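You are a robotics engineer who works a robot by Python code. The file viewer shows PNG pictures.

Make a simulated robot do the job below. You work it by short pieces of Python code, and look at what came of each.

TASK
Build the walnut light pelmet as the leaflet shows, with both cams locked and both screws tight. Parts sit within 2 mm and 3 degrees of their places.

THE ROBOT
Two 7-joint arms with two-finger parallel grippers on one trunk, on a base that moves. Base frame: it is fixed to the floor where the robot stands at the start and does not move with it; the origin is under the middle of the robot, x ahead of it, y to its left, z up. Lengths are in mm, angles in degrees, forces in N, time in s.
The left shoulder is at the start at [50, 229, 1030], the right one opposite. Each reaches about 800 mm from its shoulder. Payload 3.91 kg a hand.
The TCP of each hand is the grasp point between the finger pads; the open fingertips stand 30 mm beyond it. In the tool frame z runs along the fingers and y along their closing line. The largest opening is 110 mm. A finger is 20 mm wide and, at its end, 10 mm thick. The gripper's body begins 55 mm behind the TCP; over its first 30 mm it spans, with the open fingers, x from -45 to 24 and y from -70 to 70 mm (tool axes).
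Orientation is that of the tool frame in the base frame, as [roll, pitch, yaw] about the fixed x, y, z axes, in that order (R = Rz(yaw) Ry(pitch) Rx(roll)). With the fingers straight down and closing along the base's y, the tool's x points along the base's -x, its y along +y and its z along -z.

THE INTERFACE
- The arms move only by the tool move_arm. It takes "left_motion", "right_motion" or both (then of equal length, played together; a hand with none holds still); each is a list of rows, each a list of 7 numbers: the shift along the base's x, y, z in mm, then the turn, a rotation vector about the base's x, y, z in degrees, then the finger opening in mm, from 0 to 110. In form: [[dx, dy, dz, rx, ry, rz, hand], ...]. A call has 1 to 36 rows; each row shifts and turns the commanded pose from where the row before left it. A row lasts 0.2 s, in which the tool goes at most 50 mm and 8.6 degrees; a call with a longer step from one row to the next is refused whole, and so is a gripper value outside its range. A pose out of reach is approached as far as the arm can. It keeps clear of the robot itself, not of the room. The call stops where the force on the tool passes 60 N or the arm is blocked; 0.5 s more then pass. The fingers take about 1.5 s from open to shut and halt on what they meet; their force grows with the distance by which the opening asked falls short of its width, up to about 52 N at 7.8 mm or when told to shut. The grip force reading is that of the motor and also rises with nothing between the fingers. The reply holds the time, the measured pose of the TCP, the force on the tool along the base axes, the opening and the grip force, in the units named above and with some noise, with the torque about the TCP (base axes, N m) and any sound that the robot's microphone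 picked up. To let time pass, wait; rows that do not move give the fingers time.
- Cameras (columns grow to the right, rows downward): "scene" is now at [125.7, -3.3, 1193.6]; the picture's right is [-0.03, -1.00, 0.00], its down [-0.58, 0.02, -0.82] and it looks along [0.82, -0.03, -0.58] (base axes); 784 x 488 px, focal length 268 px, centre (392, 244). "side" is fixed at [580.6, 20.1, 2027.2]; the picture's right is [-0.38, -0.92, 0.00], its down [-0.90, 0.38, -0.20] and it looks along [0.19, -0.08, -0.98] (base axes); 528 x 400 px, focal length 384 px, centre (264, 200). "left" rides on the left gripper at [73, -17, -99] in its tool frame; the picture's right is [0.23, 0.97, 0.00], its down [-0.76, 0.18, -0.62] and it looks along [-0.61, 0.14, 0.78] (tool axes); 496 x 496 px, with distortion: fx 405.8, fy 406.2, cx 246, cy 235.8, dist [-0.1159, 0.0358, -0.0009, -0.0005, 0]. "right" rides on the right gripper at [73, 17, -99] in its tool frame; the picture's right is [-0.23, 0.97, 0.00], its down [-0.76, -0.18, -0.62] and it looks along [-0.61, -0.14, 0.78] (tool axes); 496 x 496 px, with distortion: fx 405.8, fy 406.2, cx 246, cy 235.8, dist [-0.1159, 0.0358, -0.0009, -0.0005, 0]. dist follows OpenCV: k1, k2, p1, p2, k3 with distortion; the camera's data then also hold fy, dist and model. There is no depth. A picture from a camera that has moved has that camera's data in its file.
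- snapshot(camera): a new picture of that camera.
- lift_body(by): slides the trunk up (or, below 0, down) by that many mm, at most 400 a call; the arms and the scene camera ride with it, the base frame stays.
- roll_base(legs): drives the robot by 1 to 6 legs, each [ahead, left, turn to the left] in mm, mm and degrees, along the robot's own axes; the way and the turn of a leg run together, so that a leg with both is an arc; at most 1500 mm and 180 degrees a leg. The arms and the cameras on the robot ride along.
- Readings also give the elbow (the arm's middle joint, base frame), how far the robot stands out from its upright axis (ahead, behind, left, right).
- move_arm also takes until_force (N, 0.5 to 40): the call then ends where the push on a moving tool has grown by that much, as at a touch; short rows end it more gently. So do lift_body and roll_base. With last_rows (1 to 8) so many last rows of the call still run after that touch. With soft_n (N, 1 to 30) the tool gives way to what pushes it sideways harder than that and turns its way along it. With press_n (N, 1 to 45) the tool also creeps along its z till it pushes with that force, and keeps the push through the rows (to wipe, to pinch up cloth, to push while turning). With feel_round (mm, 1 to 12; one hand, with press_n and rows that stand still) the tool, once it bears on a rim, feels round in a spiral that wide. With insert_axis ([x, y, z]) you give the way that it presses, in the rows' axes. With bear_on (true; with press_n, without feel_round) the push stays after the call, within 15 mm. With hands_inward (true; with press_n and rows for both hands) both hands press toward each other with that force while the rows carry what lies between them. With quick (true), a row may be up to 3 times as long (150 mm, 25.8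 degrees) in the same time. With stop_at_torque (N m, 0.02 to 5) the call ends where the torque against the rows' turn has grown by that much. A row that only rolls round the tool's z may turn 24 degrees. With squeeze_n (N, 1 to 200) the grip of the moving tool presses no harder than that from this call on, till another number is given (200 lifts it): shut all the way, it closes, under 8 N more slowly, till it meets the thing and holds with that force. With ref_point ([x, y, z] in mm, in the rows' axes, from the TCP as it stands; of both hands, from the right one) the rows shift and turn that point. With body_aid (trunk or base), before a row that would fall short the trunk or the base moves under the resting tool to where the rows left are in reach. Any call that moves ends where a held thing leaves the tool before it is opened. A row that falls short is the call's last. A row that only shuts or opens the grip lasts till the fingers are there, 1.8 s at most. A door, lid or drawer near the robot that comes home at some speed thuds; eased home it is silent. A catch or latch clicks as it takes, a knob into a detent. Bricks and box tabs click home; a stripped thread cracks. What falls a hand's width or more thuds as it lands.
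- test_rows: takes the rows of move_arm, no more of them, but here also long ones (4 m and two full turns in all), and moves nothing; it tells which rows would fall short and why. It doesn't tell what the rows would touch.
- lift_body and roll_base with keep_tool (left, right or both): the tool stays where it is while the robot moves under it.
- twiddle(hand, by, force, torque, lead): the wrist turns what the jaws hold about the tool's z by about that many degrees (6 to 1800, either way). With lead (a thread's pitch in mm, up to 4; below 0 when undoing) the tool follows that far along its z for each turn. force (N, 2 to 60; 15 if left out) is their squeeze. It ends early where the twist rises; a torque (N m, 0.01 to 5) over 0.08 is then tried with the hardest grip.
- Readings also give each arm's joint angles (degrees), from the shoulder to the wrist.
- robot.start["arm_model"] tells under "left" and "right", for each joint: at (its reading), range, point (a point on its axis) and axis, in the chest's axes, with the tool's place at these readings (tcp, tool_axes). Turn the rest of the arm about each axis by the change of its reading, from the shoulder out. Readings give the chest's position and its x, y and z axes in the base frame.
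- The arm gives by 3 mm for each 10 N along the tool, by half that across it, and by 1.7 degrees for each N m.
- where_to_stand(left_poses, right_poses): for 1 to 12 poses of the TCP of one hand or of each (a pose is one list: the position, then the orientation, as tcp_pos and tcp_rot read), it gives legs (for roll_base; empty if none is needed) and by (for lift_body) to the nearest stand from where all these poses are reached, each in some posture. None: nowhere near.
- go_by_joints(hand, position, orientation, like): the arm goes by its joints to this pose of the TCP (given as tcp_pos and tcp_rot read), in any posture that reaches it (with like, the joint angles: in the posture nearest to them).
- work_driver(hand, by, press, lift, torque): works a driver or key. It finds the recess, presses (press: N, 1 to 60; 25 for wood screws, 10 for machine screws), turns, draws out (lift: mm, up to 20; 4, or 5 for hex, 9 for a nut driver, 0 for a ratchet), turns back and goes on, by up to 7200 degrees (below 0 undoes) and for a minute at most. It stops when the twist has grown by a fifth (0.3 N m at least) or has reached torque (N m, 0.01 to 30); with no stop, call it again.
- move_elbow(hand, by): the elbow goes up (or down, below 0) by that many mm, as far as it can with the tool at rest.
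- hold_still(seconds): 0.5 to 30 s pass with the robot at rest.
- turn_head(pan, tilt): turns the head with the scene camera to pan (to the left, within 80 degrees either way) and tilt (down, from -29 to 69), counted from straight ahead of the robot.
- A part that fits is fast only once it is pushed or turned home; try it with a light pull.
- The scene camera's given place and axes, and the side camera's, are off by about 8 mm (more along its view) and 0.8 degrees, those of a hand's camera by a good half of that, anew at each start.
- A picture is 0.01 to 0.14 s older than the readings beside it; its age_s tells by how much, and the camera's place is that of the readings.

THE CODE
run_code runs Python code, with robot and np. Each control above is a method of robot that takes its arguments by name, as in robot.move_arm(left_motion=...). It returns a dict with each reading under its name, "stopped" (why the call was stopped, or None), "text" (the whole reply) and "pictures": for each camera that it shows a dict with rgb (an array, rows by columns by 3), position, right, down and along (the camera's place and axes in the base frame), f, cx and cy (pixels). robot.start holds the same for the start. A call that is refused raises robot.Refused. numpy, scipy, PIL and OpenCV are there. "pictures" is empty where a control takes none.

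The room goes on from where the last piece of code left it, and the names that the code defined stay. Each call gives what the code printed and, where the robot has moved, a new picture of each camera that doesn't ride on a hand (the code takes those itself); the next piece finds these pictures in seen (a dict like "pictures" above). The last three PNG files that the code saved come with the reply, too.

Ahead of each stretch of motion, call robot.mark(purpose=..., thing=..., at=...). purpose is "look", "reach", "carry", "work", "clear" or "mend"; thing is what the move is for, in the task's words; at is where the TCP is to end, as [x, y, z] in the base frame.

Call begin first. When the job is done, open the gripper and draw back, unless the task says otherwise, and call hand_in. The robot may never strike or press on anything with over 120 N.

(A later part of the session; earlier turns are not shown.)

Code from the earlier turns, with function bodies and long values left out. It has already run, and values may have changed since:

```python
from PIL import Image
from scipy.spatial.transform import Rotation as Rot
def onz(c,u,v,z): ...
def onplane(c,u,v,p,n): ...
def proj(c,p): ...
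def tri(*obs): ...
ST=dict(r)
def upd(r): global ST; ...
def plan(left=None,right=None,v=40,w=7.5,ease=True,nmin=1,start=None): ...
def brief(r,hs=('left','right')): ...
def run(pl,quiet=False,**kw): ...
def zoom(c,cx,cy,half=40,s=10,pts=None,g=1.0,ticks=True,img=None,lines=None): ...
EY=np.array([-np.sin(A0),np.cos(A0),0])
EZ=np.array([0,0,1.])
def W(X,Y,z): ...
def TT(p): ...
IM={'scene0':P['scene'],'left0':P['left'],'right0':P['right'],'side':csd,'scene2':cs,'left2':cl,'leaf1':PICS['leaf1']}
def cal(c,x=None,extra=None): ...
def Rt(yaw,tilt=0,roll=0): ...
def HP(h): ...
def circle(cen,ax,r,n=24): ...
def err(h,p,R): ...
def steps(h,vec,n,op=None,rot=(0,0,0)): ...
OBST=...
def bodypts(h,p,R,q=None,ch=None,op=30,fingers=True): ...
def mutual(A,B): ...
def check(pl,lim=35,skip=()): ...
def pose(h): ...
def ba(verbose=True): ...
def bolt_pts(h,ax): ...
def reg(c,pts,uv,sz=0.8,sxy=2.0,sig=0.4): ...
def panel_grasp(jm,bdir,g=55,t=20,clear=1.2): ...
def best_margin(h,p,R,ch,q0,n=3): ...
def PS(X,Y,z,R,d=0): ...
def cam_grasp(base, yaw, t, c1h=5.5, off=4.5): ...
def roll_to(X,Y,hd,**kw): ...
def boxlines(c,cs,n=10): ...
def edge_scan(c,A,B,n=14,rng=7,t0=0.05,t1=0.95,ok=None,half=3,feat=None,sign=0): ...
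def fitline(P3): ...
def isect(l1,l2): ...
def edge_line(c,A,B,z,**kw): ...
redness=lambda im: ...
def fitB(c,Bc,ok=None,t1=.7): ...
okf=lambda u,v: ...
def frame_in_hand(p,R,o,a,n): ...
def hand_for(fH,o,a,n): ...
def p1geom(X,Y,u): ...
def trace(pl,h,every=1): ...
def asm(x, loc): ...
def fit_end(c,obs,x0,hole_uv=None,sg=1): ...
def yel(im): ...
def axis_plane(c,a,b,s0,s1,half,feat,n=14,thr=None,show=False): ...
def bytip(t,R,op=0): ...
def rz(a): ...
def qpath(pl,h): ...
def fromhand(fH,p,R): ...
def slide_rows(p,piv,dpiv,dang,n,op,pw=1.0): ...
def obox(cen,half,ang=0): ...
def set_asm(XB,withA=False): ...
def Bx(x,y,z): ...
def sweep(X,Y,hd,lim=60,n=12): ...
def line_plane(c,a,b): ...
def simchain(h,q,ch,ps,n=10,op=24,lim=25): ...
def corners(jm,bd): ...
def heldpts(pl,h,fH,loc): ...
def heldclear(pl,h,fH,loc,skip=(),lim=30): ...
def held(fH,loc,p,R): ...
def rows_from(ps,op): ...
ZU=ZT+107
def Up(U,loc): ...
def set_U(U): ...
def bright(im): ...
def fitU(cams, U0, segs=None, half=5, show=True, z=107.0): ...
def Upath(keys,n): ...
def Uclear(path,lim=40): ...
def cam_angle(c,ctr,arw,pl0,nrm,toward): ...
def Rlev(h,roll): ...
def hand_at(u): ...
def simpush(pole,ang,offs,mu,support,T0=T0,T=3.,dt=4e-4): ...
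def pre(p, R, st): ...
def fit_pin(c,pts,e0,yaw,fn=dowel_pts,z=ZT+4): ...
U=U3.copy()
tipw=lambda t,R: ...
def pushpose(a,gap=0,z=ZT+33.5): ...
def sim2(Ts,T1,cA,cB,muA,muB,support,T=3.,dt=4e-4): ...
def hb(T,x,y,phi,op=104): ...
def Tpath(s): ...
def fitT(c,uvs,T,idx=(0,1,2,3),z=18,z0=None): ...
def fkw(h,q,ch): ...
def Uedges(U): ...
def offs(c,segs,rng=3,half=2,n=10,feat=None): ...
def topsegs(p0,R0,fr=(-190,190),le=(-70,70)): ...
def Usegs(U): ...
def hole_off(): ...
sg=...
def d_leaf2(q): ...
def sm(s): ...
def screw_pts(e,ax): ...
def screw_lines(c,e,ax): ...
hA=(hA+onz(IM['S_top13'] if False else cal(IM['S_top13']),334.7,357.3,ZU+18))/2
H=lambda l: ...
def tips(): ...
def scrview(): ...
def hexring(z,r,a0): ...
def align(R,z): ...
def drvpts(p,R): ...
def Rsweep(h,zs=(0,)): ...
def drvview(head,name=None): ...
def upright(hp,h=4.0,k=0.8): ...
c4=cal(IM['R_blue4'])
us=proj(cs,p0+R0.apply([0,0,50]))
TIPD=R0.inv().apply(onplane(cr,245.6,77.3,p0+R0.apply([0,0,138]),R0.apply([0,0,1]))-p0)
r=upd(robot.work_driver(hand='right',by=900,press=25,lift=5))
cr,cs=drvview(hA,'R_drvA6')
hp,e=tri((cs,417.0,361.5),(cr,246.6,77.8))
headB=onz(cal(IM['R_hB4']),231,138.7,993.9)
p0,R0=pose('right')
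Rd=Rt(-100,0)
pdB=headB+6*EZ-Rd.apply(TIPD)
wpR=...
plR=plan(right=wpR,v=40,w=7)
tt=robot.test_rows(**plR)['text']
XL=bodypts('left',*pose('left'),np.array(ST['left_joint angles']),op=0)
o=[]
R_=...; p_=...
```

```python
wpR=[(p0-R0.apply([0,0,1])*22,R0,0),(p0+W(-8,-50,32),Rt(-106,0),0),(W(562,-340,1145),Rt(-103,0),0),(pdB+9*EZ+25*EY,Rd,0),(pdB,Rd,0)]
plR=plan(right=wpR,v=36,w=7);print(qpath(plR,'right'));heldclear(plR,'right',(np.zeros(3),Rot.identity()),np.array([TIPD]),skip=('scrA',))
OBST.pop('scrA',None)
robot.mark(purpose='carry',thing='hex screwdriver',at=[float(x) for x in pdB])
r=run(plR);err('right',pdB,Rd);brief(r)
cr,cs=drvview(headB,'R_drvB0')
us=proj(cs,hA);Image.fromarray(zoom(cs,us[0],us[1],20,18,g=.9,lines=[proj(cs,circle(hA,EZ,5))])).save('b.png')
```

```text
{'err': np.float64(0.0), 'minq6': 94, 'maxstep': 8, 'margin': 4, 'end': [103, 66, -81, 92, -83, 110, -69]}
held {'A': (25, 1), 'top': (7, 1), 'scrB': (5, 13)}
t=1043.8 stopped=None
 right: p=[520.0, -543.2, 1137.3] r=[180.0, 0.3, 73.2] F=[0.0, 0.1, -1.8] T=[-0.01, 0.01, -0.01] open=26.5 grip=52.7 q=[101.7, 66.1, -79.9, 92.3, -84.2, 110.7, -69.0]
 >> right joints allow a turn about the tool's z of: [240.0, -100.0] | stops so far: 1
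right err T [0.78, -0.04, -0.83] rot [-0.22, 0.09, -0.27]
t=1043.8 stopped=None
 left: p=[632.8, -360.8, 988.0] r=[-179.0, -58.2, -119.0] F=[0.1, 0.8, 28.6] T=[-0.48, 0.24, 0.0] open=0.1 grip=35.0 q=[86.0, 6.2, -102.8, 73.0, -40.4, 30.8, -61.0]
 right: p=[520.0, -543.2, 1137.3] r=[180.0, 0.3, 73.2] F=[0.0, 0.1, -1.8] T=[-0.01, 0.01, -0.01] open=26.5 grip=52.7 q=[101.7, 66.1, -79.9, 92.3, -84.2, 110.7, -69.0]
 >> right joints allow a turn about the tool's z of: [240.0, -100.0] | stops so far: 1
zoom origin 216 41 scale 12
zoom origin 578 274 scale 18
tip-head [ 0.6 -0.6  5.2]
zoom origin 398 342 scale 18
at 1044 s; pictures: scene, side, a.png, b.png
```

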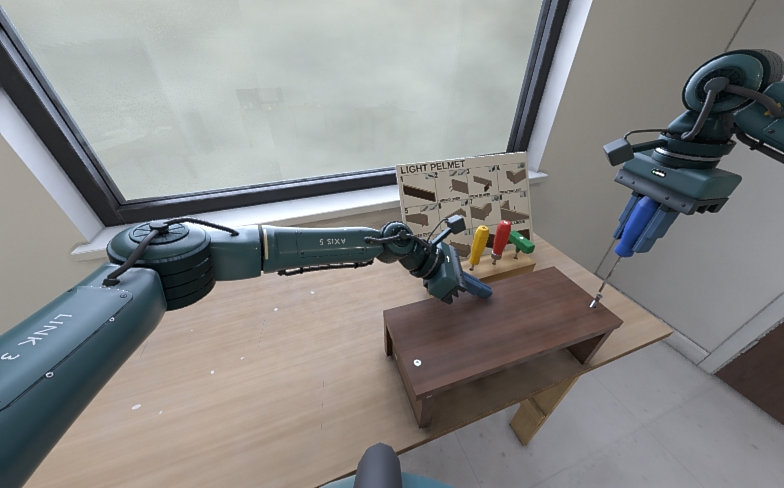

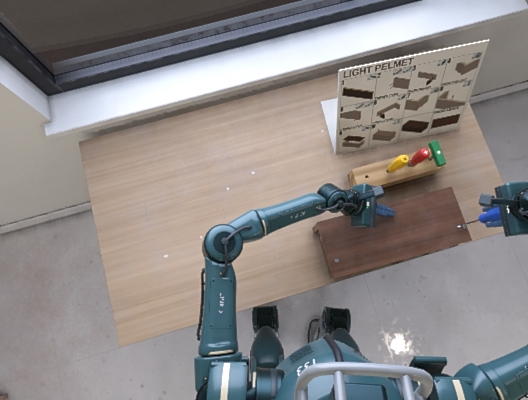

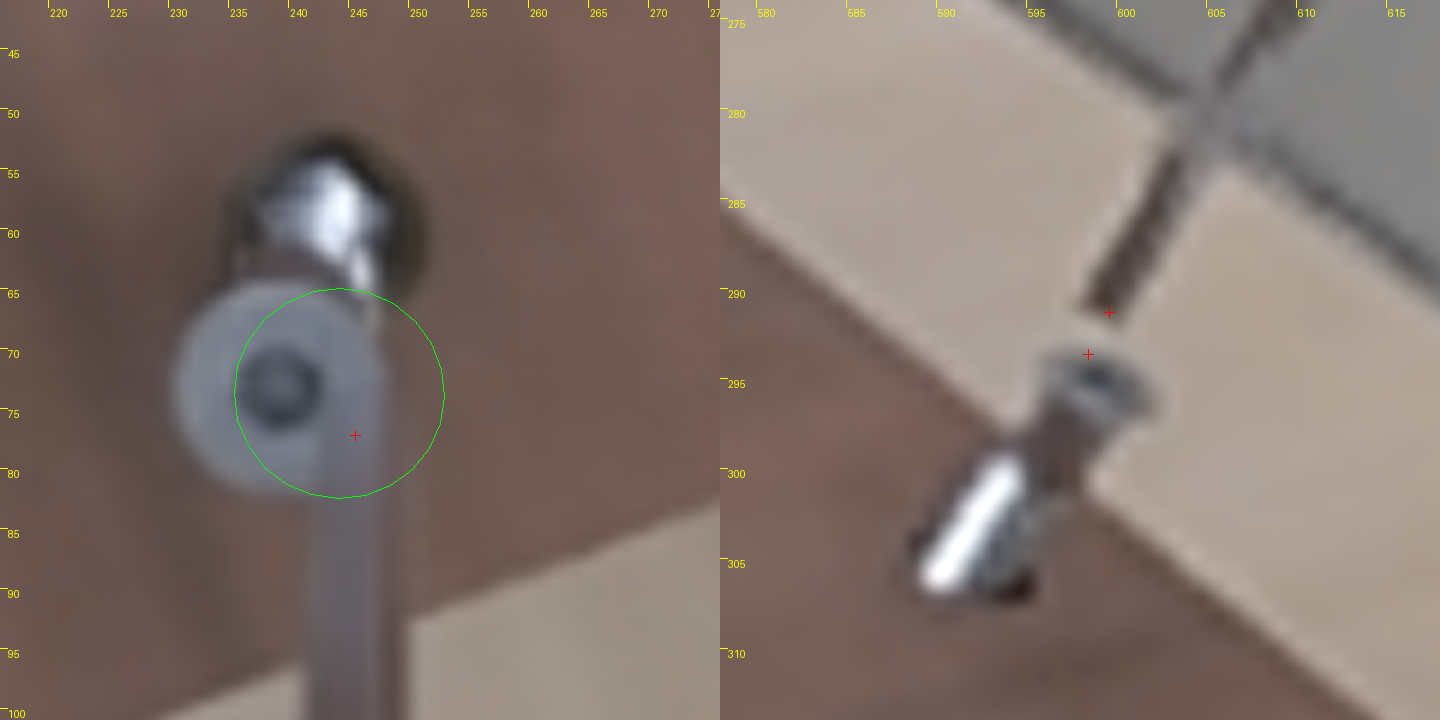

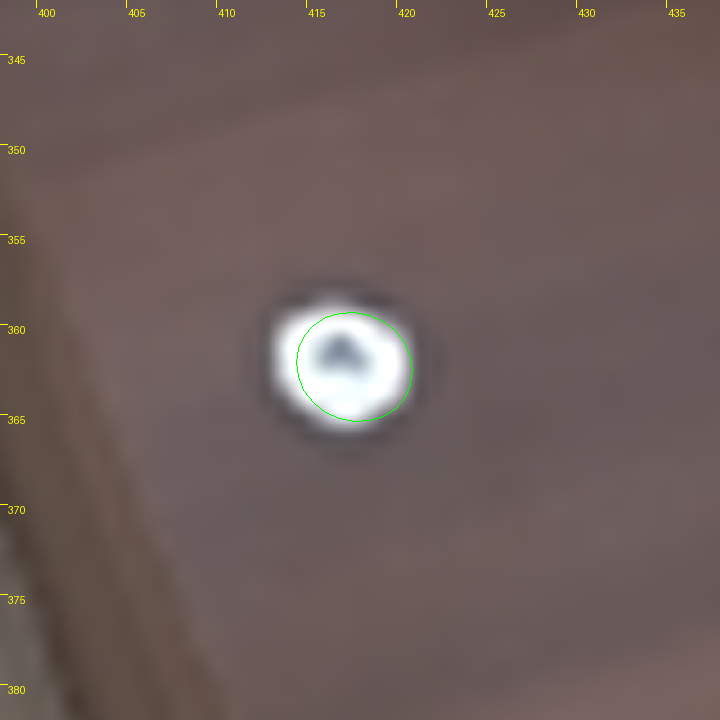

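```python
hp,e=tri((cs,599,295.2),(cr,239.2,73.2));hole=onz(cr,243.1,60.2,ZU+18);print(TT(hp),e,TT(hole),TT(hp-hole))
hp2=onz(cr,239.2,73.2,993.3);print(TT(hp2-hole))
p0,R0=pose('right')
Image.fromarray(zoom(cr,244,80,20,20,g=1.0,img=np.clip((cr['rgb'].astype(float)-60)*3,0,255).astype(np.uint8),pts=[proj(cr,p0+R0.apply(TIPD))])).save('a.png')
print('scene');offs(cs,sg,rng=2.5);offs(cs,Usegs(U),rng=2.5)
Image.fromarray(zoom(cs,505,345,(130,90),5,g=.7)).save('b.png')
```

```text
[ 573.3 -481.2  993. ] [0.0, 0.0] [ 574.7 -482.4  964.3] [-1.4  1.2 28.7]
[-1.4  1.3 29. ]
zoom origin 224 60 scale 20
scene
   front L 1.04 +- 0.35
   front R -2.18 +- 0.19
   back L 0.87 +- 0.36
   back R -2.07 +- 0.54
   right F 0.09 +- 0.27
   right B 0.8 +- 1.45
   left F 3.84 +- 1.11
   left B 1.51 +- 0.18
   A out 2.15 +- 0.21
   A in 2.02 +- 0.3
   B in -5.44 +- 0.09
   B out -6.46 +- 0.13
zoom origin 375 255 scale 5
at 1044 s; pictures: a.png, b.png
```

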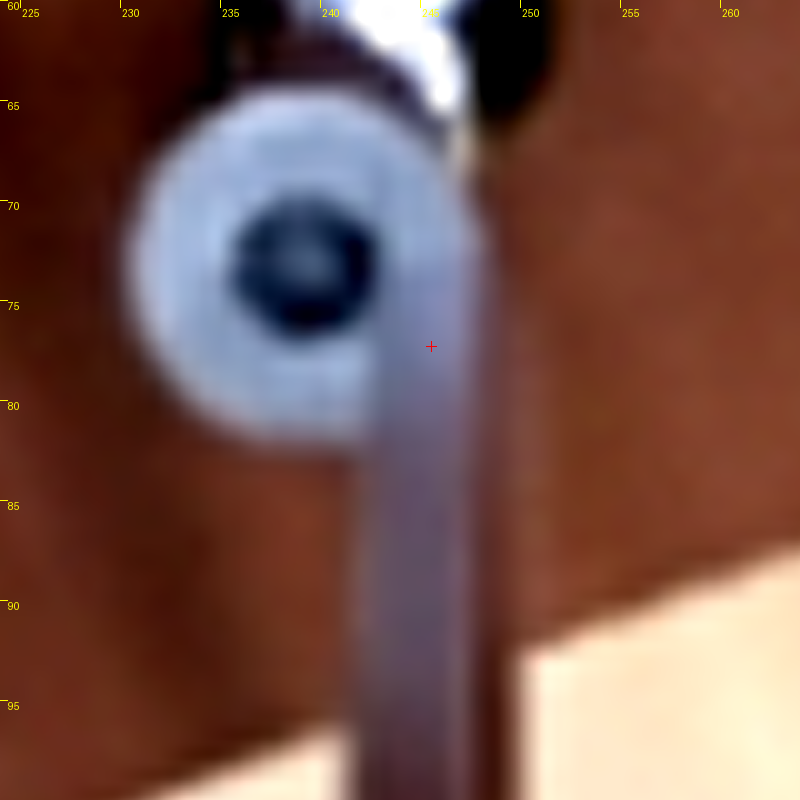

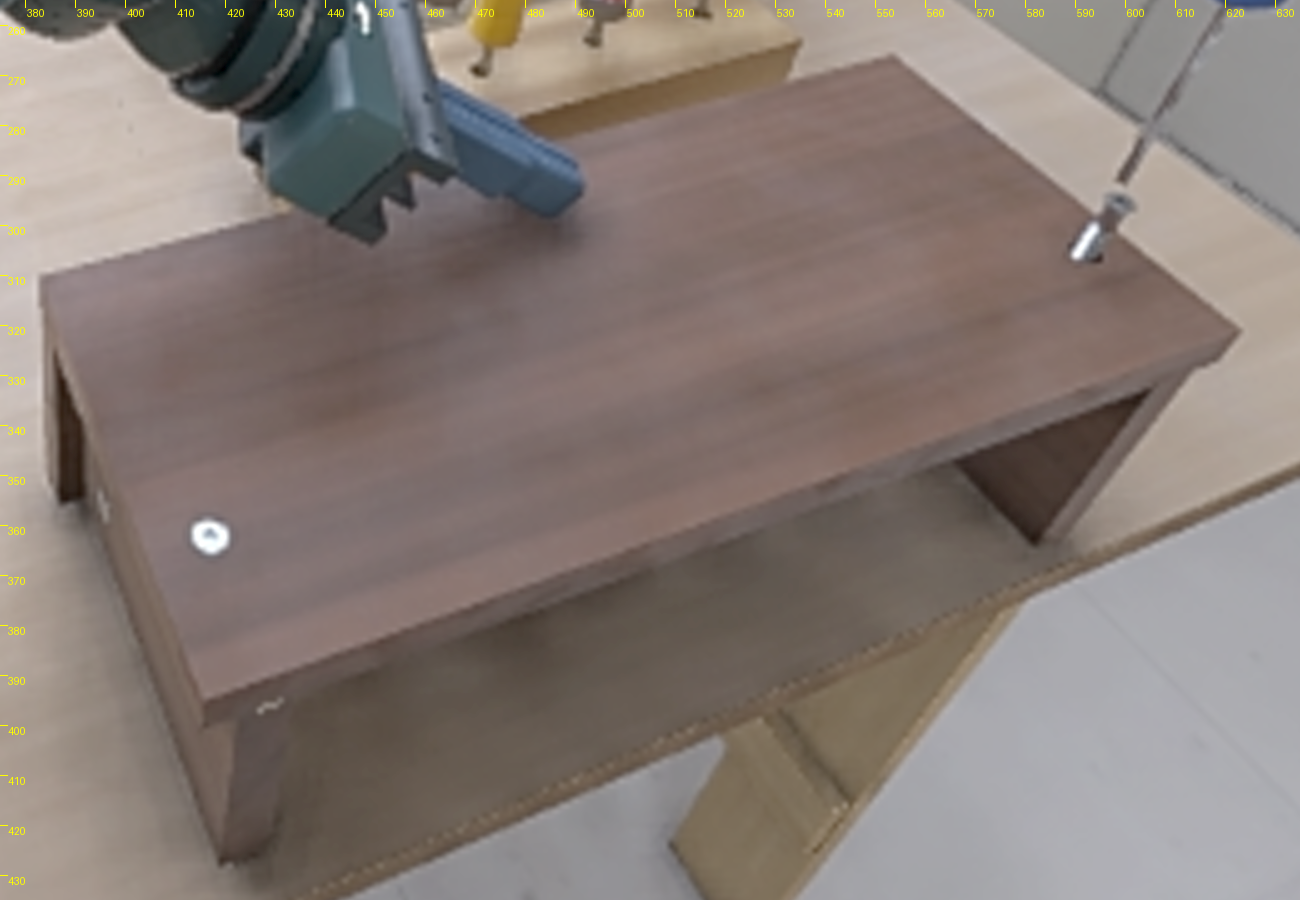

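```python
robot.mark(purpose='work',thing='screw',at=[float(x) for x in hole-3*EZ-R0.apply(TIPD)])
r=upd(robot.move_elbow(hand='right',by=70));brief(r,['right'])
o=upright(hp+W(0.3,-0.3,0),5.0,0.7)
cr,cs=drvview(hp,'R_drvB1')
```

```text
t=1045.3 stopped=None
 right: p=[520.2, -542.7, 1137.3] r=[-179.9, 0.3, 73.2] F=[0.9, -0.6, -0.2] T=[0.03, 0.01, 0.01] open=26.5 grip=51.7 q=[134.4, 63.0, -123.5, 92.2, -71.2, 96.6, -72.1]
 >> stops so far: 1
tip-head [ 1.6 -0.9  4.7] lean [0.2 0.1]
zoom origin 216 41 scale 12
zoom origin 579 275 scale 18
tip-head [ 1.9 -1.2  4.7]
at 1046 s; pictures: scene, side, a.png
```

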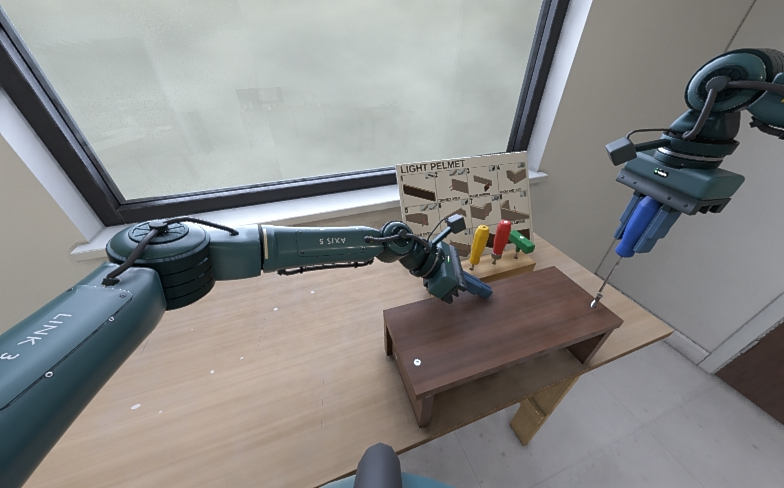

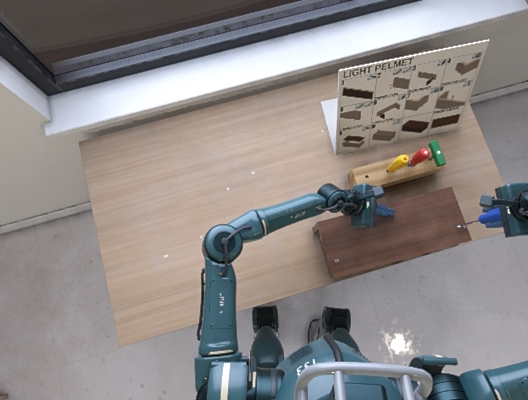

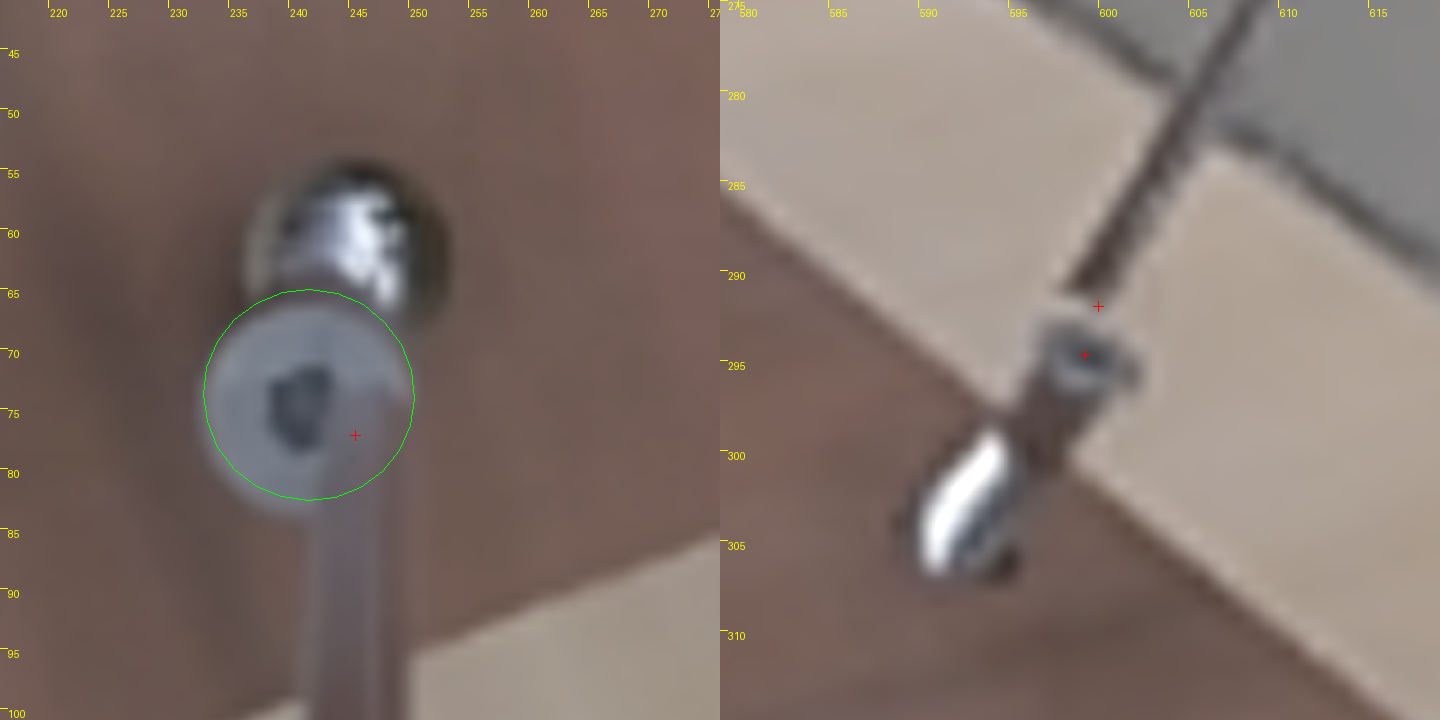

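```python
p0,R0=pose('right');TIPD=R0.inv().apply(onplane(cr,246,76.6,p0+R0.apply([0,0,137.5]),R0.apply([0,0,1]))-p0)
hp=onz(cr,241.5,75,993);d=hp-(p0+R0.apply(TIPD));d[2]=0;print(TIPD,TT(d))
r=upd(robot.move_arm(right_motion=steps('right',d*0.85,2,0)))
cr,cs=drvview(hp,'R_drvB2');p0,R0=pose('right');o=TT(p0+R0.apply(TIPD)-hp)
import shutil;shutil.copy('a.png','b.png')
if np.linalg.norm(o[:2])<1.2:
    r=upd(robot.work_driver(hand='right',by=4500,press=25,lift=5));brief(r)
    p0,R0=pose('right');print('lean',(TT(R0.apply([0,0,1]))*57.3).round(1)[:2],r['right_elbow'])
    cr,cs=drvview(hole,'R_drvB3')
```

```text
[ -1.   -0.7 137.5] [-2.7  0.4  0. ]
zoom origin 216 41 scale 12
zoom origin 580 275 scale 18
tip-head [-0.4  0.3  5.8]
t=1104.2 stopped=None
 left: p=[632.9, -360.8, 988.1] r=[-179.0, -58.1, -119.1] F=[0.7, 0.5, 27.4] T=[-0.51, 0.28, 0.04] open=0.1 grip=35.1 q=[86.2, 6.3, -102.9, 73.1, -40.4, 30.8, -60.8]
 right: p=[515.7, -545.9, 1127.6] r=[179.9, 0.1, -134.8] F=[-0.8, -0.3, 0.3] T=[0.0, -0.02, -0.04] open=26.5 grip=51.9 q=[103.0, 67.8, -83.0, 93.6, -83.2, 108.7, 138.6]
 >> stops so far: 1 | turned: 682.0
lean [0.  0.2] [231.8, -544.3, 1219.3]
zoom origin 216 41 scale 12
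zoom origin 572 285 scale 18
tip-head [-0.5 -1.2 25.7]
at 1104 s; pictures: scene, side, b.png, a.png
```

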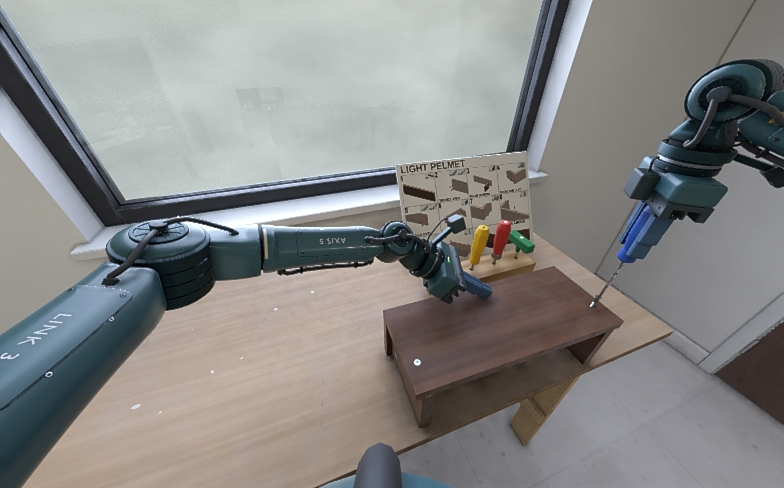

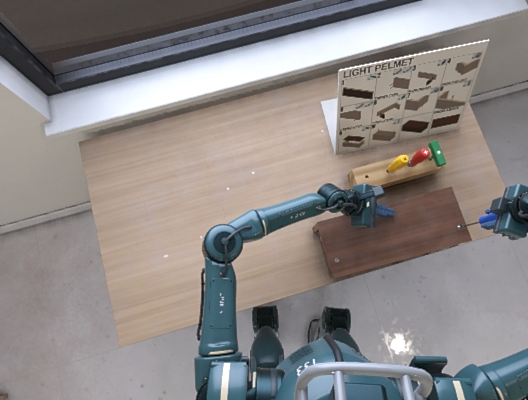

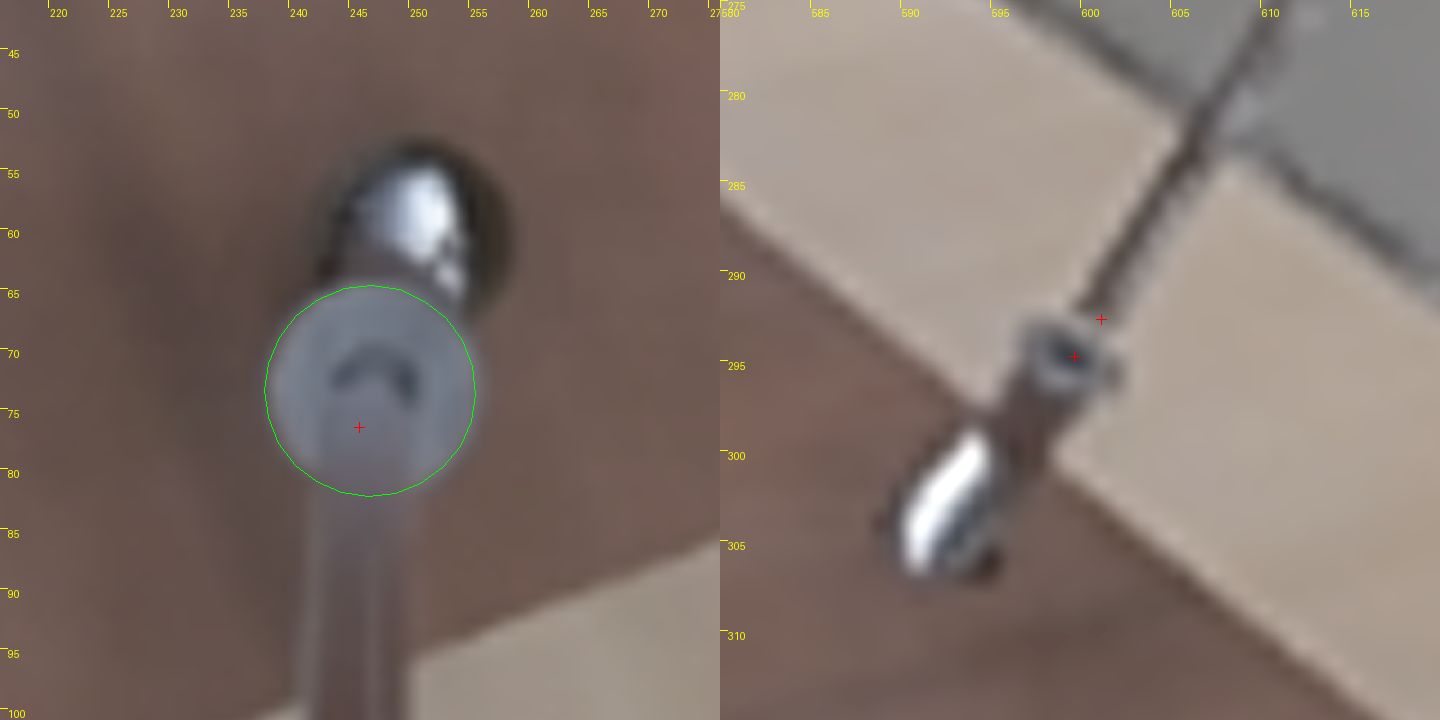

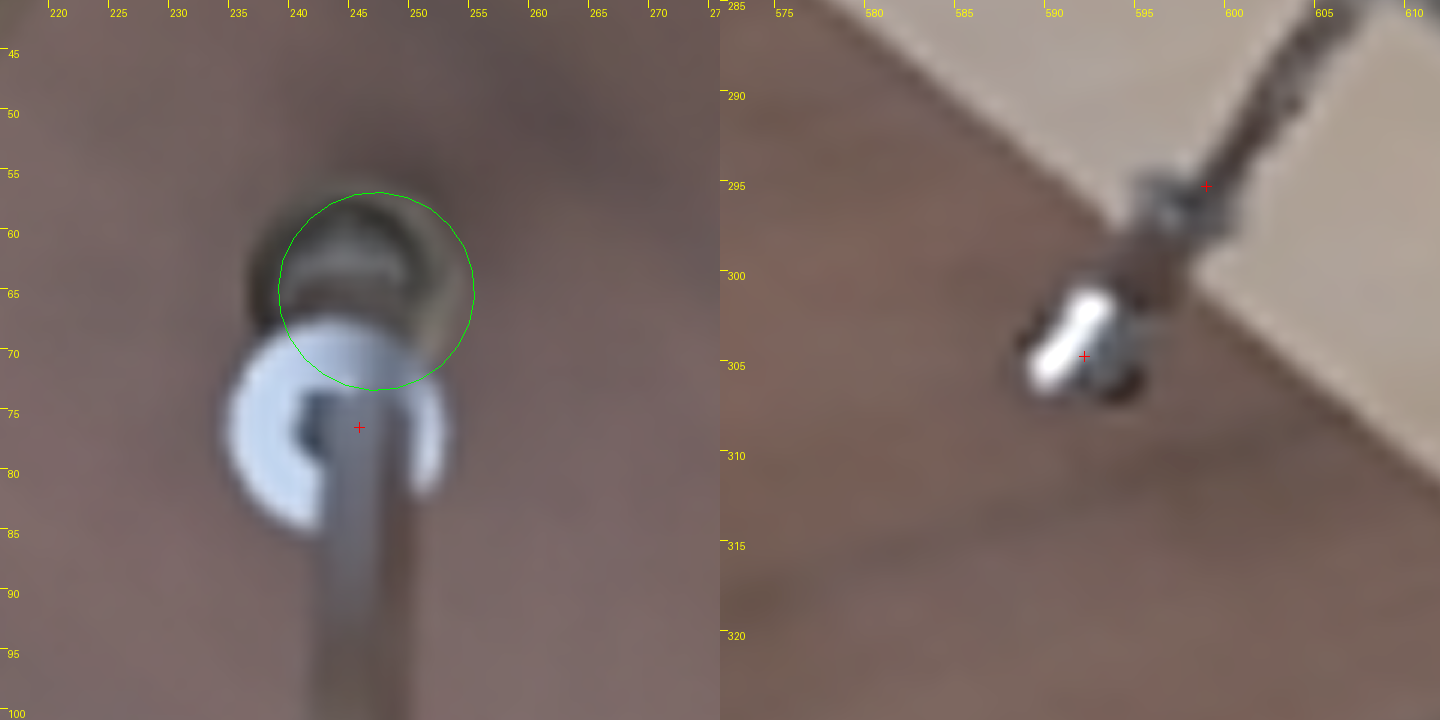

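```python
hp,e=tri((cs,597.7,296.5),(cr,244,76.6));print(TT(hp-hole),e)
p0,R0=pose('right');print('tip-head',TT(p0+R0.apply(TIPD)-hp))
o=upright(hp,4.5,0.7)
if np.linalg.norm(o[:2])<1.8:
    r=upd(robot.work_driver(hand='right',by=3600,press=25,lift=5));brief(r)
    p0,R0=pose('right');print('lean',(TT(R0.apply([0,0,1]))*57.3).round(1)[:2],r['right_elbow'])
    cr,cs=drvview(hole,'R_drvB4')
```

```text
[ 0.8 -1.4 21.7] [0.4, 0.4]
tip-head [-1.3  0.2  4. ]
tip-head [-0.5  0.5  5.5] lean [0.  0.2]
t=1152.3 stopped=None
 left: p=[633.0, -360.8, 988.0] r=[-179.0, -58.1, -119.1] F=[0.5, 0.3, 29.4] T=[-0.5, 0.22, 0.01] open=0.1 grip=35.6 q=[85.9, 6.2, -102.9, 72.9, -40.4, 30.8, -61.1]
 right: p=[515.7, -545.3, 1122.6] r=[179.8, -0.1, -124.7] F=[1.2, -0.9, 0.1] T=[-0.02, 0.01, -0.02] open=26.5 grip=51.7 q=[87.3, 66.0, -63.7, 93.6, -89.3, 114.2, 128.7]
 >> stops so far: 1 | turned: 613.0
lean [-0.2  0. ] [241.1, -547.4, 1189.7]
zoom origin 216 41 scale 12
zoom origin 572 286 scale 18
tip-head [-0.2 -1.1 21.2]
at 1152 s; pictures: scene, side, a.png
```

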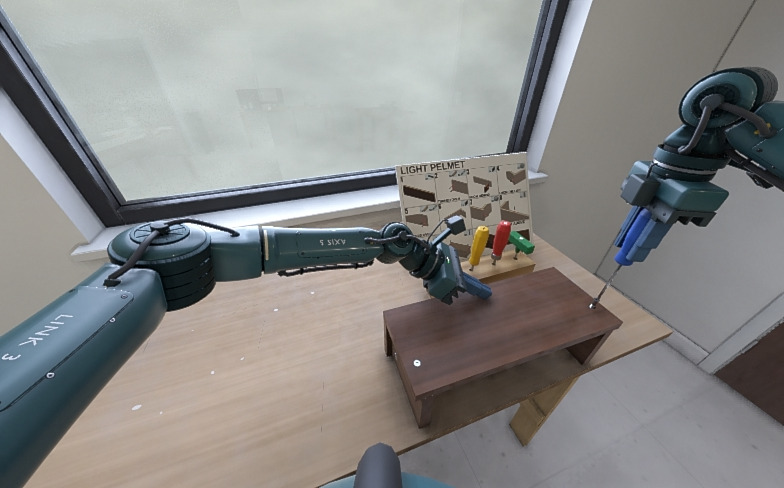

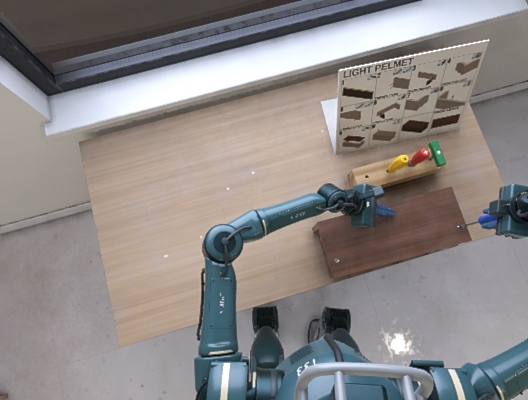

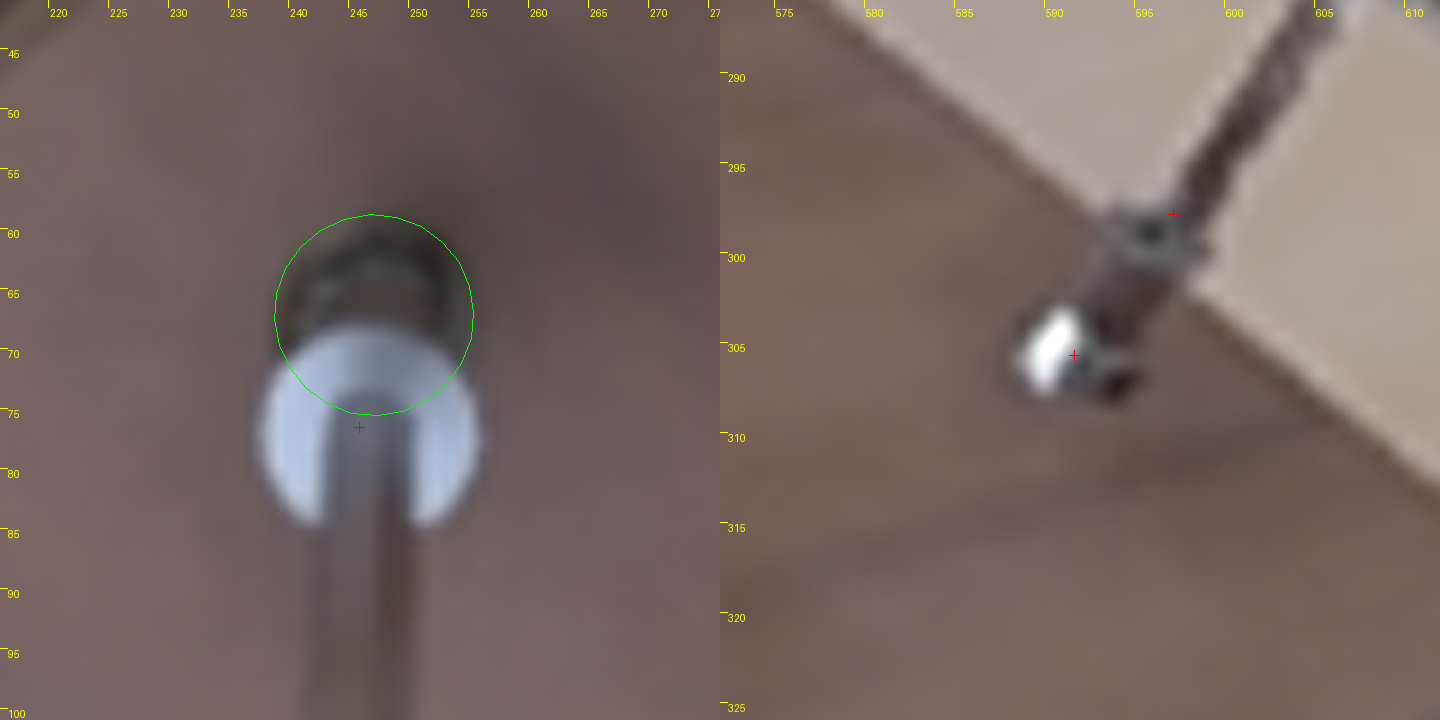

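```python
hp,e=tri((cs,596,299.3),(cr,246.8,77));print(TT(hp-hole),e)
p0,R0=pose('right');print('tip-head',TT(p0+R0.apply(TIPD)-hp))
r=upd(robot.move_elbow(hand='right',by=90));brief(r,['right'])
p0,R0=pose('right');o=TT(p0+R0.apply(TIPD)-hp);print('tip-head',o)
if np.linalg.norm(o[:2])>1.6 or o[2]<2.5: o=upright(hp,4.5,0.7)
if np.linalg.norm(o[:2])<1.8:
    r=upd(robot.work_driver(hand='right',by=3000,press=25,lift=5));brief(r)
    p0,R0=pose('right');print('lean',(TT(R0.apply([0,0,1]))*57.3).round(1)[:2],r['right_elbow'])
    cr,cs=drvview(hole,'R_drvB5')
```

```text
[-0.   0.1 18. ] [0.3, 0.3]
tip-head [-0.2 -1.1  3.2]
t=1154.1 stopped=None
 right: p=[515.8, -545.0, 1122.7] r=[179.9, 0.1, -124.6] F=[0.2, -0.7, -0.3] T=[0.01, 0.01, 0.0] open=26.5 grip=51.5 q=[128.4, 65.8, -117.4, 93.6, -74.4, 97.4, 126.3]
 >> stops so far: 1
tip-head [ 0.2 -0.5  2.8]
t=1201.2 stopped=None
 left: p=[633.1, -360.8, 988.1] r=[-178.8, -58.2, -119.2] F=[0.5, -0.6, 27.6] T=[-0.5, 0.27, -0.01] open=0.1 grip=35.6 q=[86.1, 6.2, -103.2, 72.9, -39.9, 30.6, -61.4]
 right: p=[515.5, -545.5, 1117.8] r=[179.9, -0.1, -108.7] F=[-0.8, 0.0, -1.0] T=[0.01, 0.0, 0.0] open=26.5 grip=52.0 q=[91.9, 67.3, -70.8, 94.3, -87.5, 111.0, 112.8]
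 >> stops so far: 1 | turned: 726.0
lean [-0.1 -0.1] [239.3, -548.9, 1198.2]
zoom origin 216 41 scale 12
zoom origin 572 286 scale 18
tip-head [-0.3 -0.9 15.5]
at 1201 s; pictures: scene, side, a.png
```

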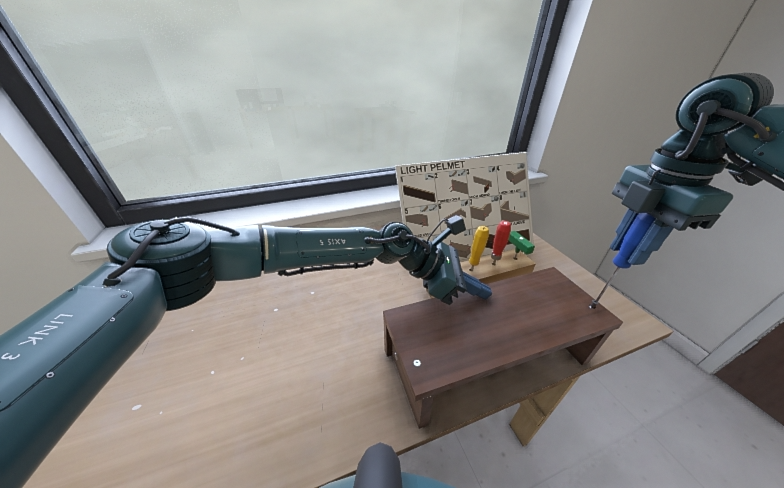

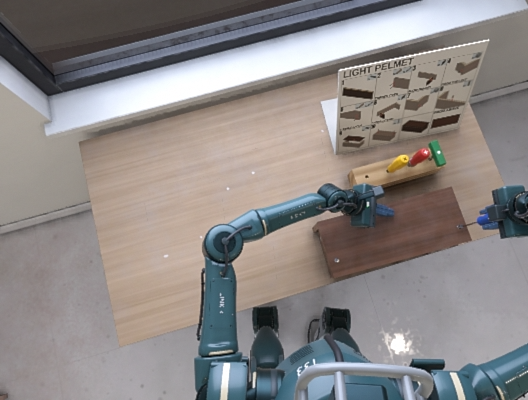

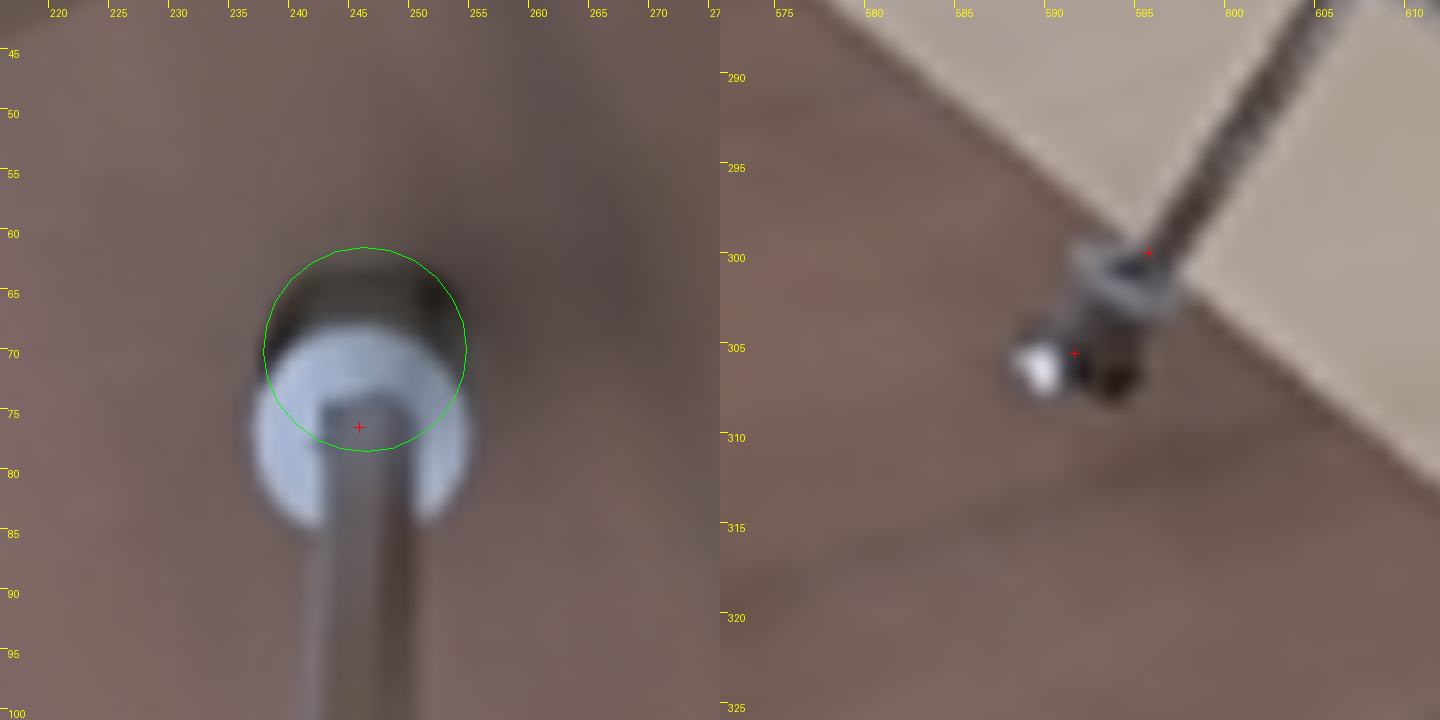

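```python
hp,e=tri((cs,594.6,301.3),(cr,246,77));print(TT(hp-hole),e)
p0,R0=pose('right');o=TT(p0+R0.apply(TIPD)-hp);print('tip-head',o)
if np.linalg.norm(o[:2])<1.8:
    r=upd(robot.work_driver(hand='right',by=2400,press=25,lift=5));brief(r)
    p0,R0=pose('right');print('lean',(TT(R0.apply([0,0,1]))*57.3).round(1)[:2],r['right_elbow'])
    cr,cs=drvview(hole,'R_drvB6')
```

```text
[-0.   0.1 12.3] [0.2, 0.2]
tip-head [-0.3 -1.   3.2]
t=1247.1 stopped=None
 left: p=[635.2, -359.6, 988.9] r=[-178.8, -58.2, -119.2] F=[0.3, 0.3, 28.4] T=[-0.49, 0.26, 0.0] open=0.1 grip=35.5 q=[86.9, 6.1, -104.4, 73.0, -37.8, 30.2, -62.5]
 right: p=[514.1, -545.6, 1112.0] r=[-180.0, -0.2, -92.7] F=[0.9, -0.1, -1.3] T=[0.01, 0.01, -0.02] open=26.5 grip=52.1 q=[84.2, 66.7, -61.6, 95.1, -90.3, 113.2, 97.1]
 >> stops so far: 1 | turned: 724.0
lean [-0.  -0.2] [239.1, -548.8, 1181.5]
zoom origin 216 41 scale 12
zoom origin 572 286 scale 18
tip-head [-1.8 -0.8  9.7]
at 1247 s; pictures: scene, side, a.png
```

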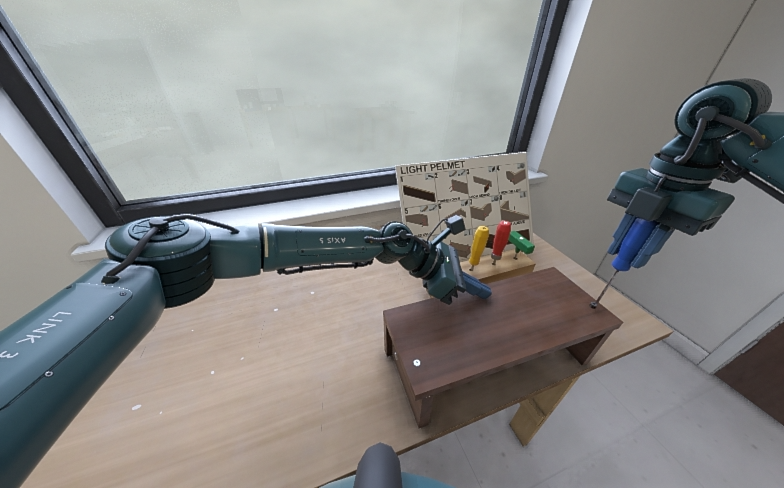

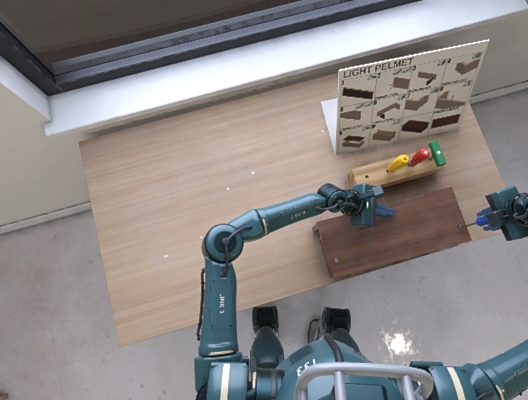

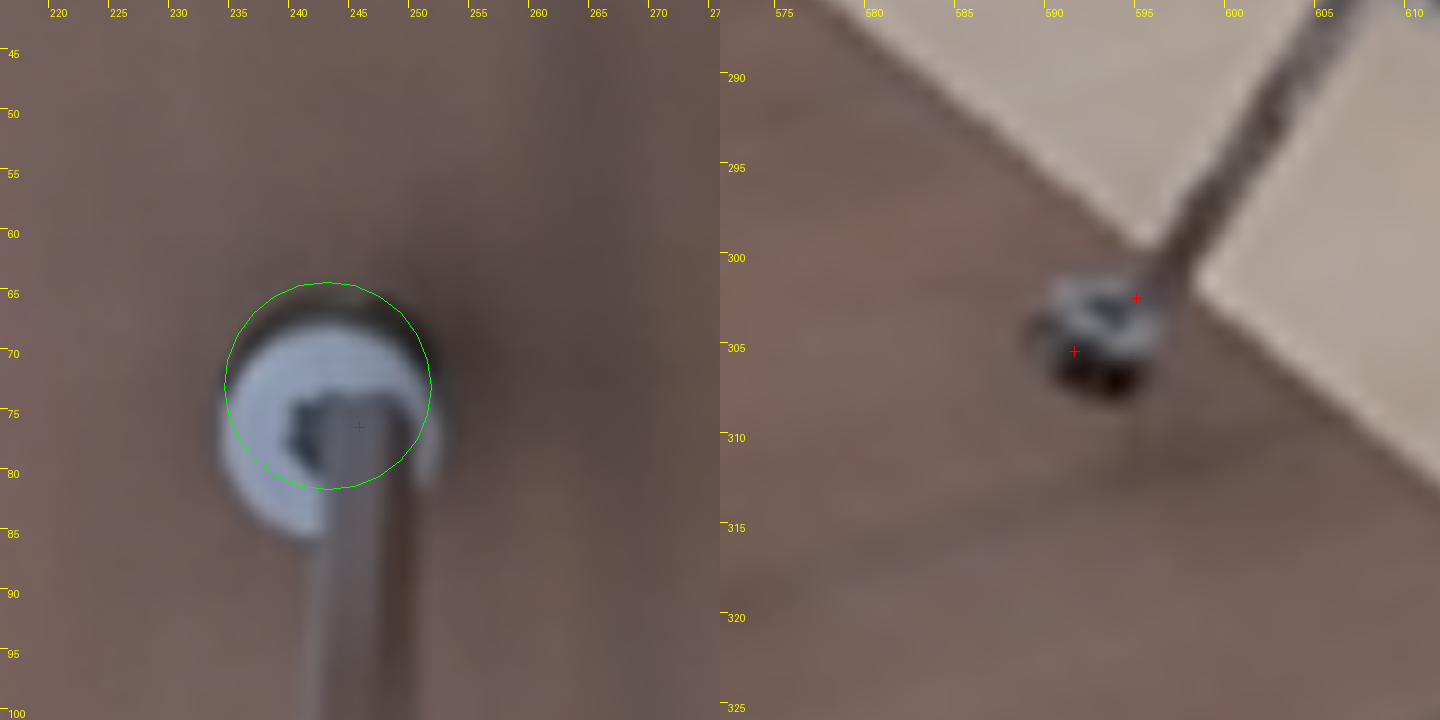

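```python
hp,e=tri((cs,593.4,303.4),(cr,243.5,76.9));print(TT(hp-hole),e)
p0,R0=pose('right');o=TT(p0+R0.apply(TIPD)-hp);print('tip-head',o)
if np.linalg.norm(o[:2])>1.5: o=upright(hp,4.0,0.6)
if np.linalg.norm(o[:2])<1.8:
    r=upd(robot.work_driver(hand='right',by=1500,press=25,lift=5));brief(r)
    p0,R0=pose('right');print('lean',(TT(R0.apply([0,0,1]))*57.3).round(1)[:2],r['right_elbow'])
    cr,cs=drvview(hole,'R_drvB7')
```

```text
[-0.3  0.1  6.5] [0.1, 0.1]
tip-head [-1.5 -0.9  3.2]
tip-head [ 0.5 -1.4  2.7] lean [0.2 0.3]
t=1296.5 stopped=None
 left: p=[635.2, -359.9, 988.9] r=[-178.8, -58.2, -119.2] F=[-0.5, 0.8, 28.5] T=[-0.53, 0.27, 0.0] open=0.1 grip=35.1 q=[86.5, 5.9, -104.8, 72.6, -37.1, 29.9, -63.6]
 right: p=[515.8, -546.3, 1104.7] r=[-179.7, 0.1, -76.8] F=[-0.1, -0.8, -0.9] T=[-0.01, -0.01, 0.02] open=26.6 grip=52.0 q=[81.3, 67.0, -60.1, 95.6, -91.1, 112.0, 80.9]
 >> stops so far: 1 | turned: 722.0
lean [0.2 0.2] [236.9, -548.0, 1179.9]
zoom origin 216 41 scale 12
zoom origin 571 287 scale 18
tip-head [-0.6 -0.9  3.6]
at 1297 s; pictures: scene, side, a.png
```

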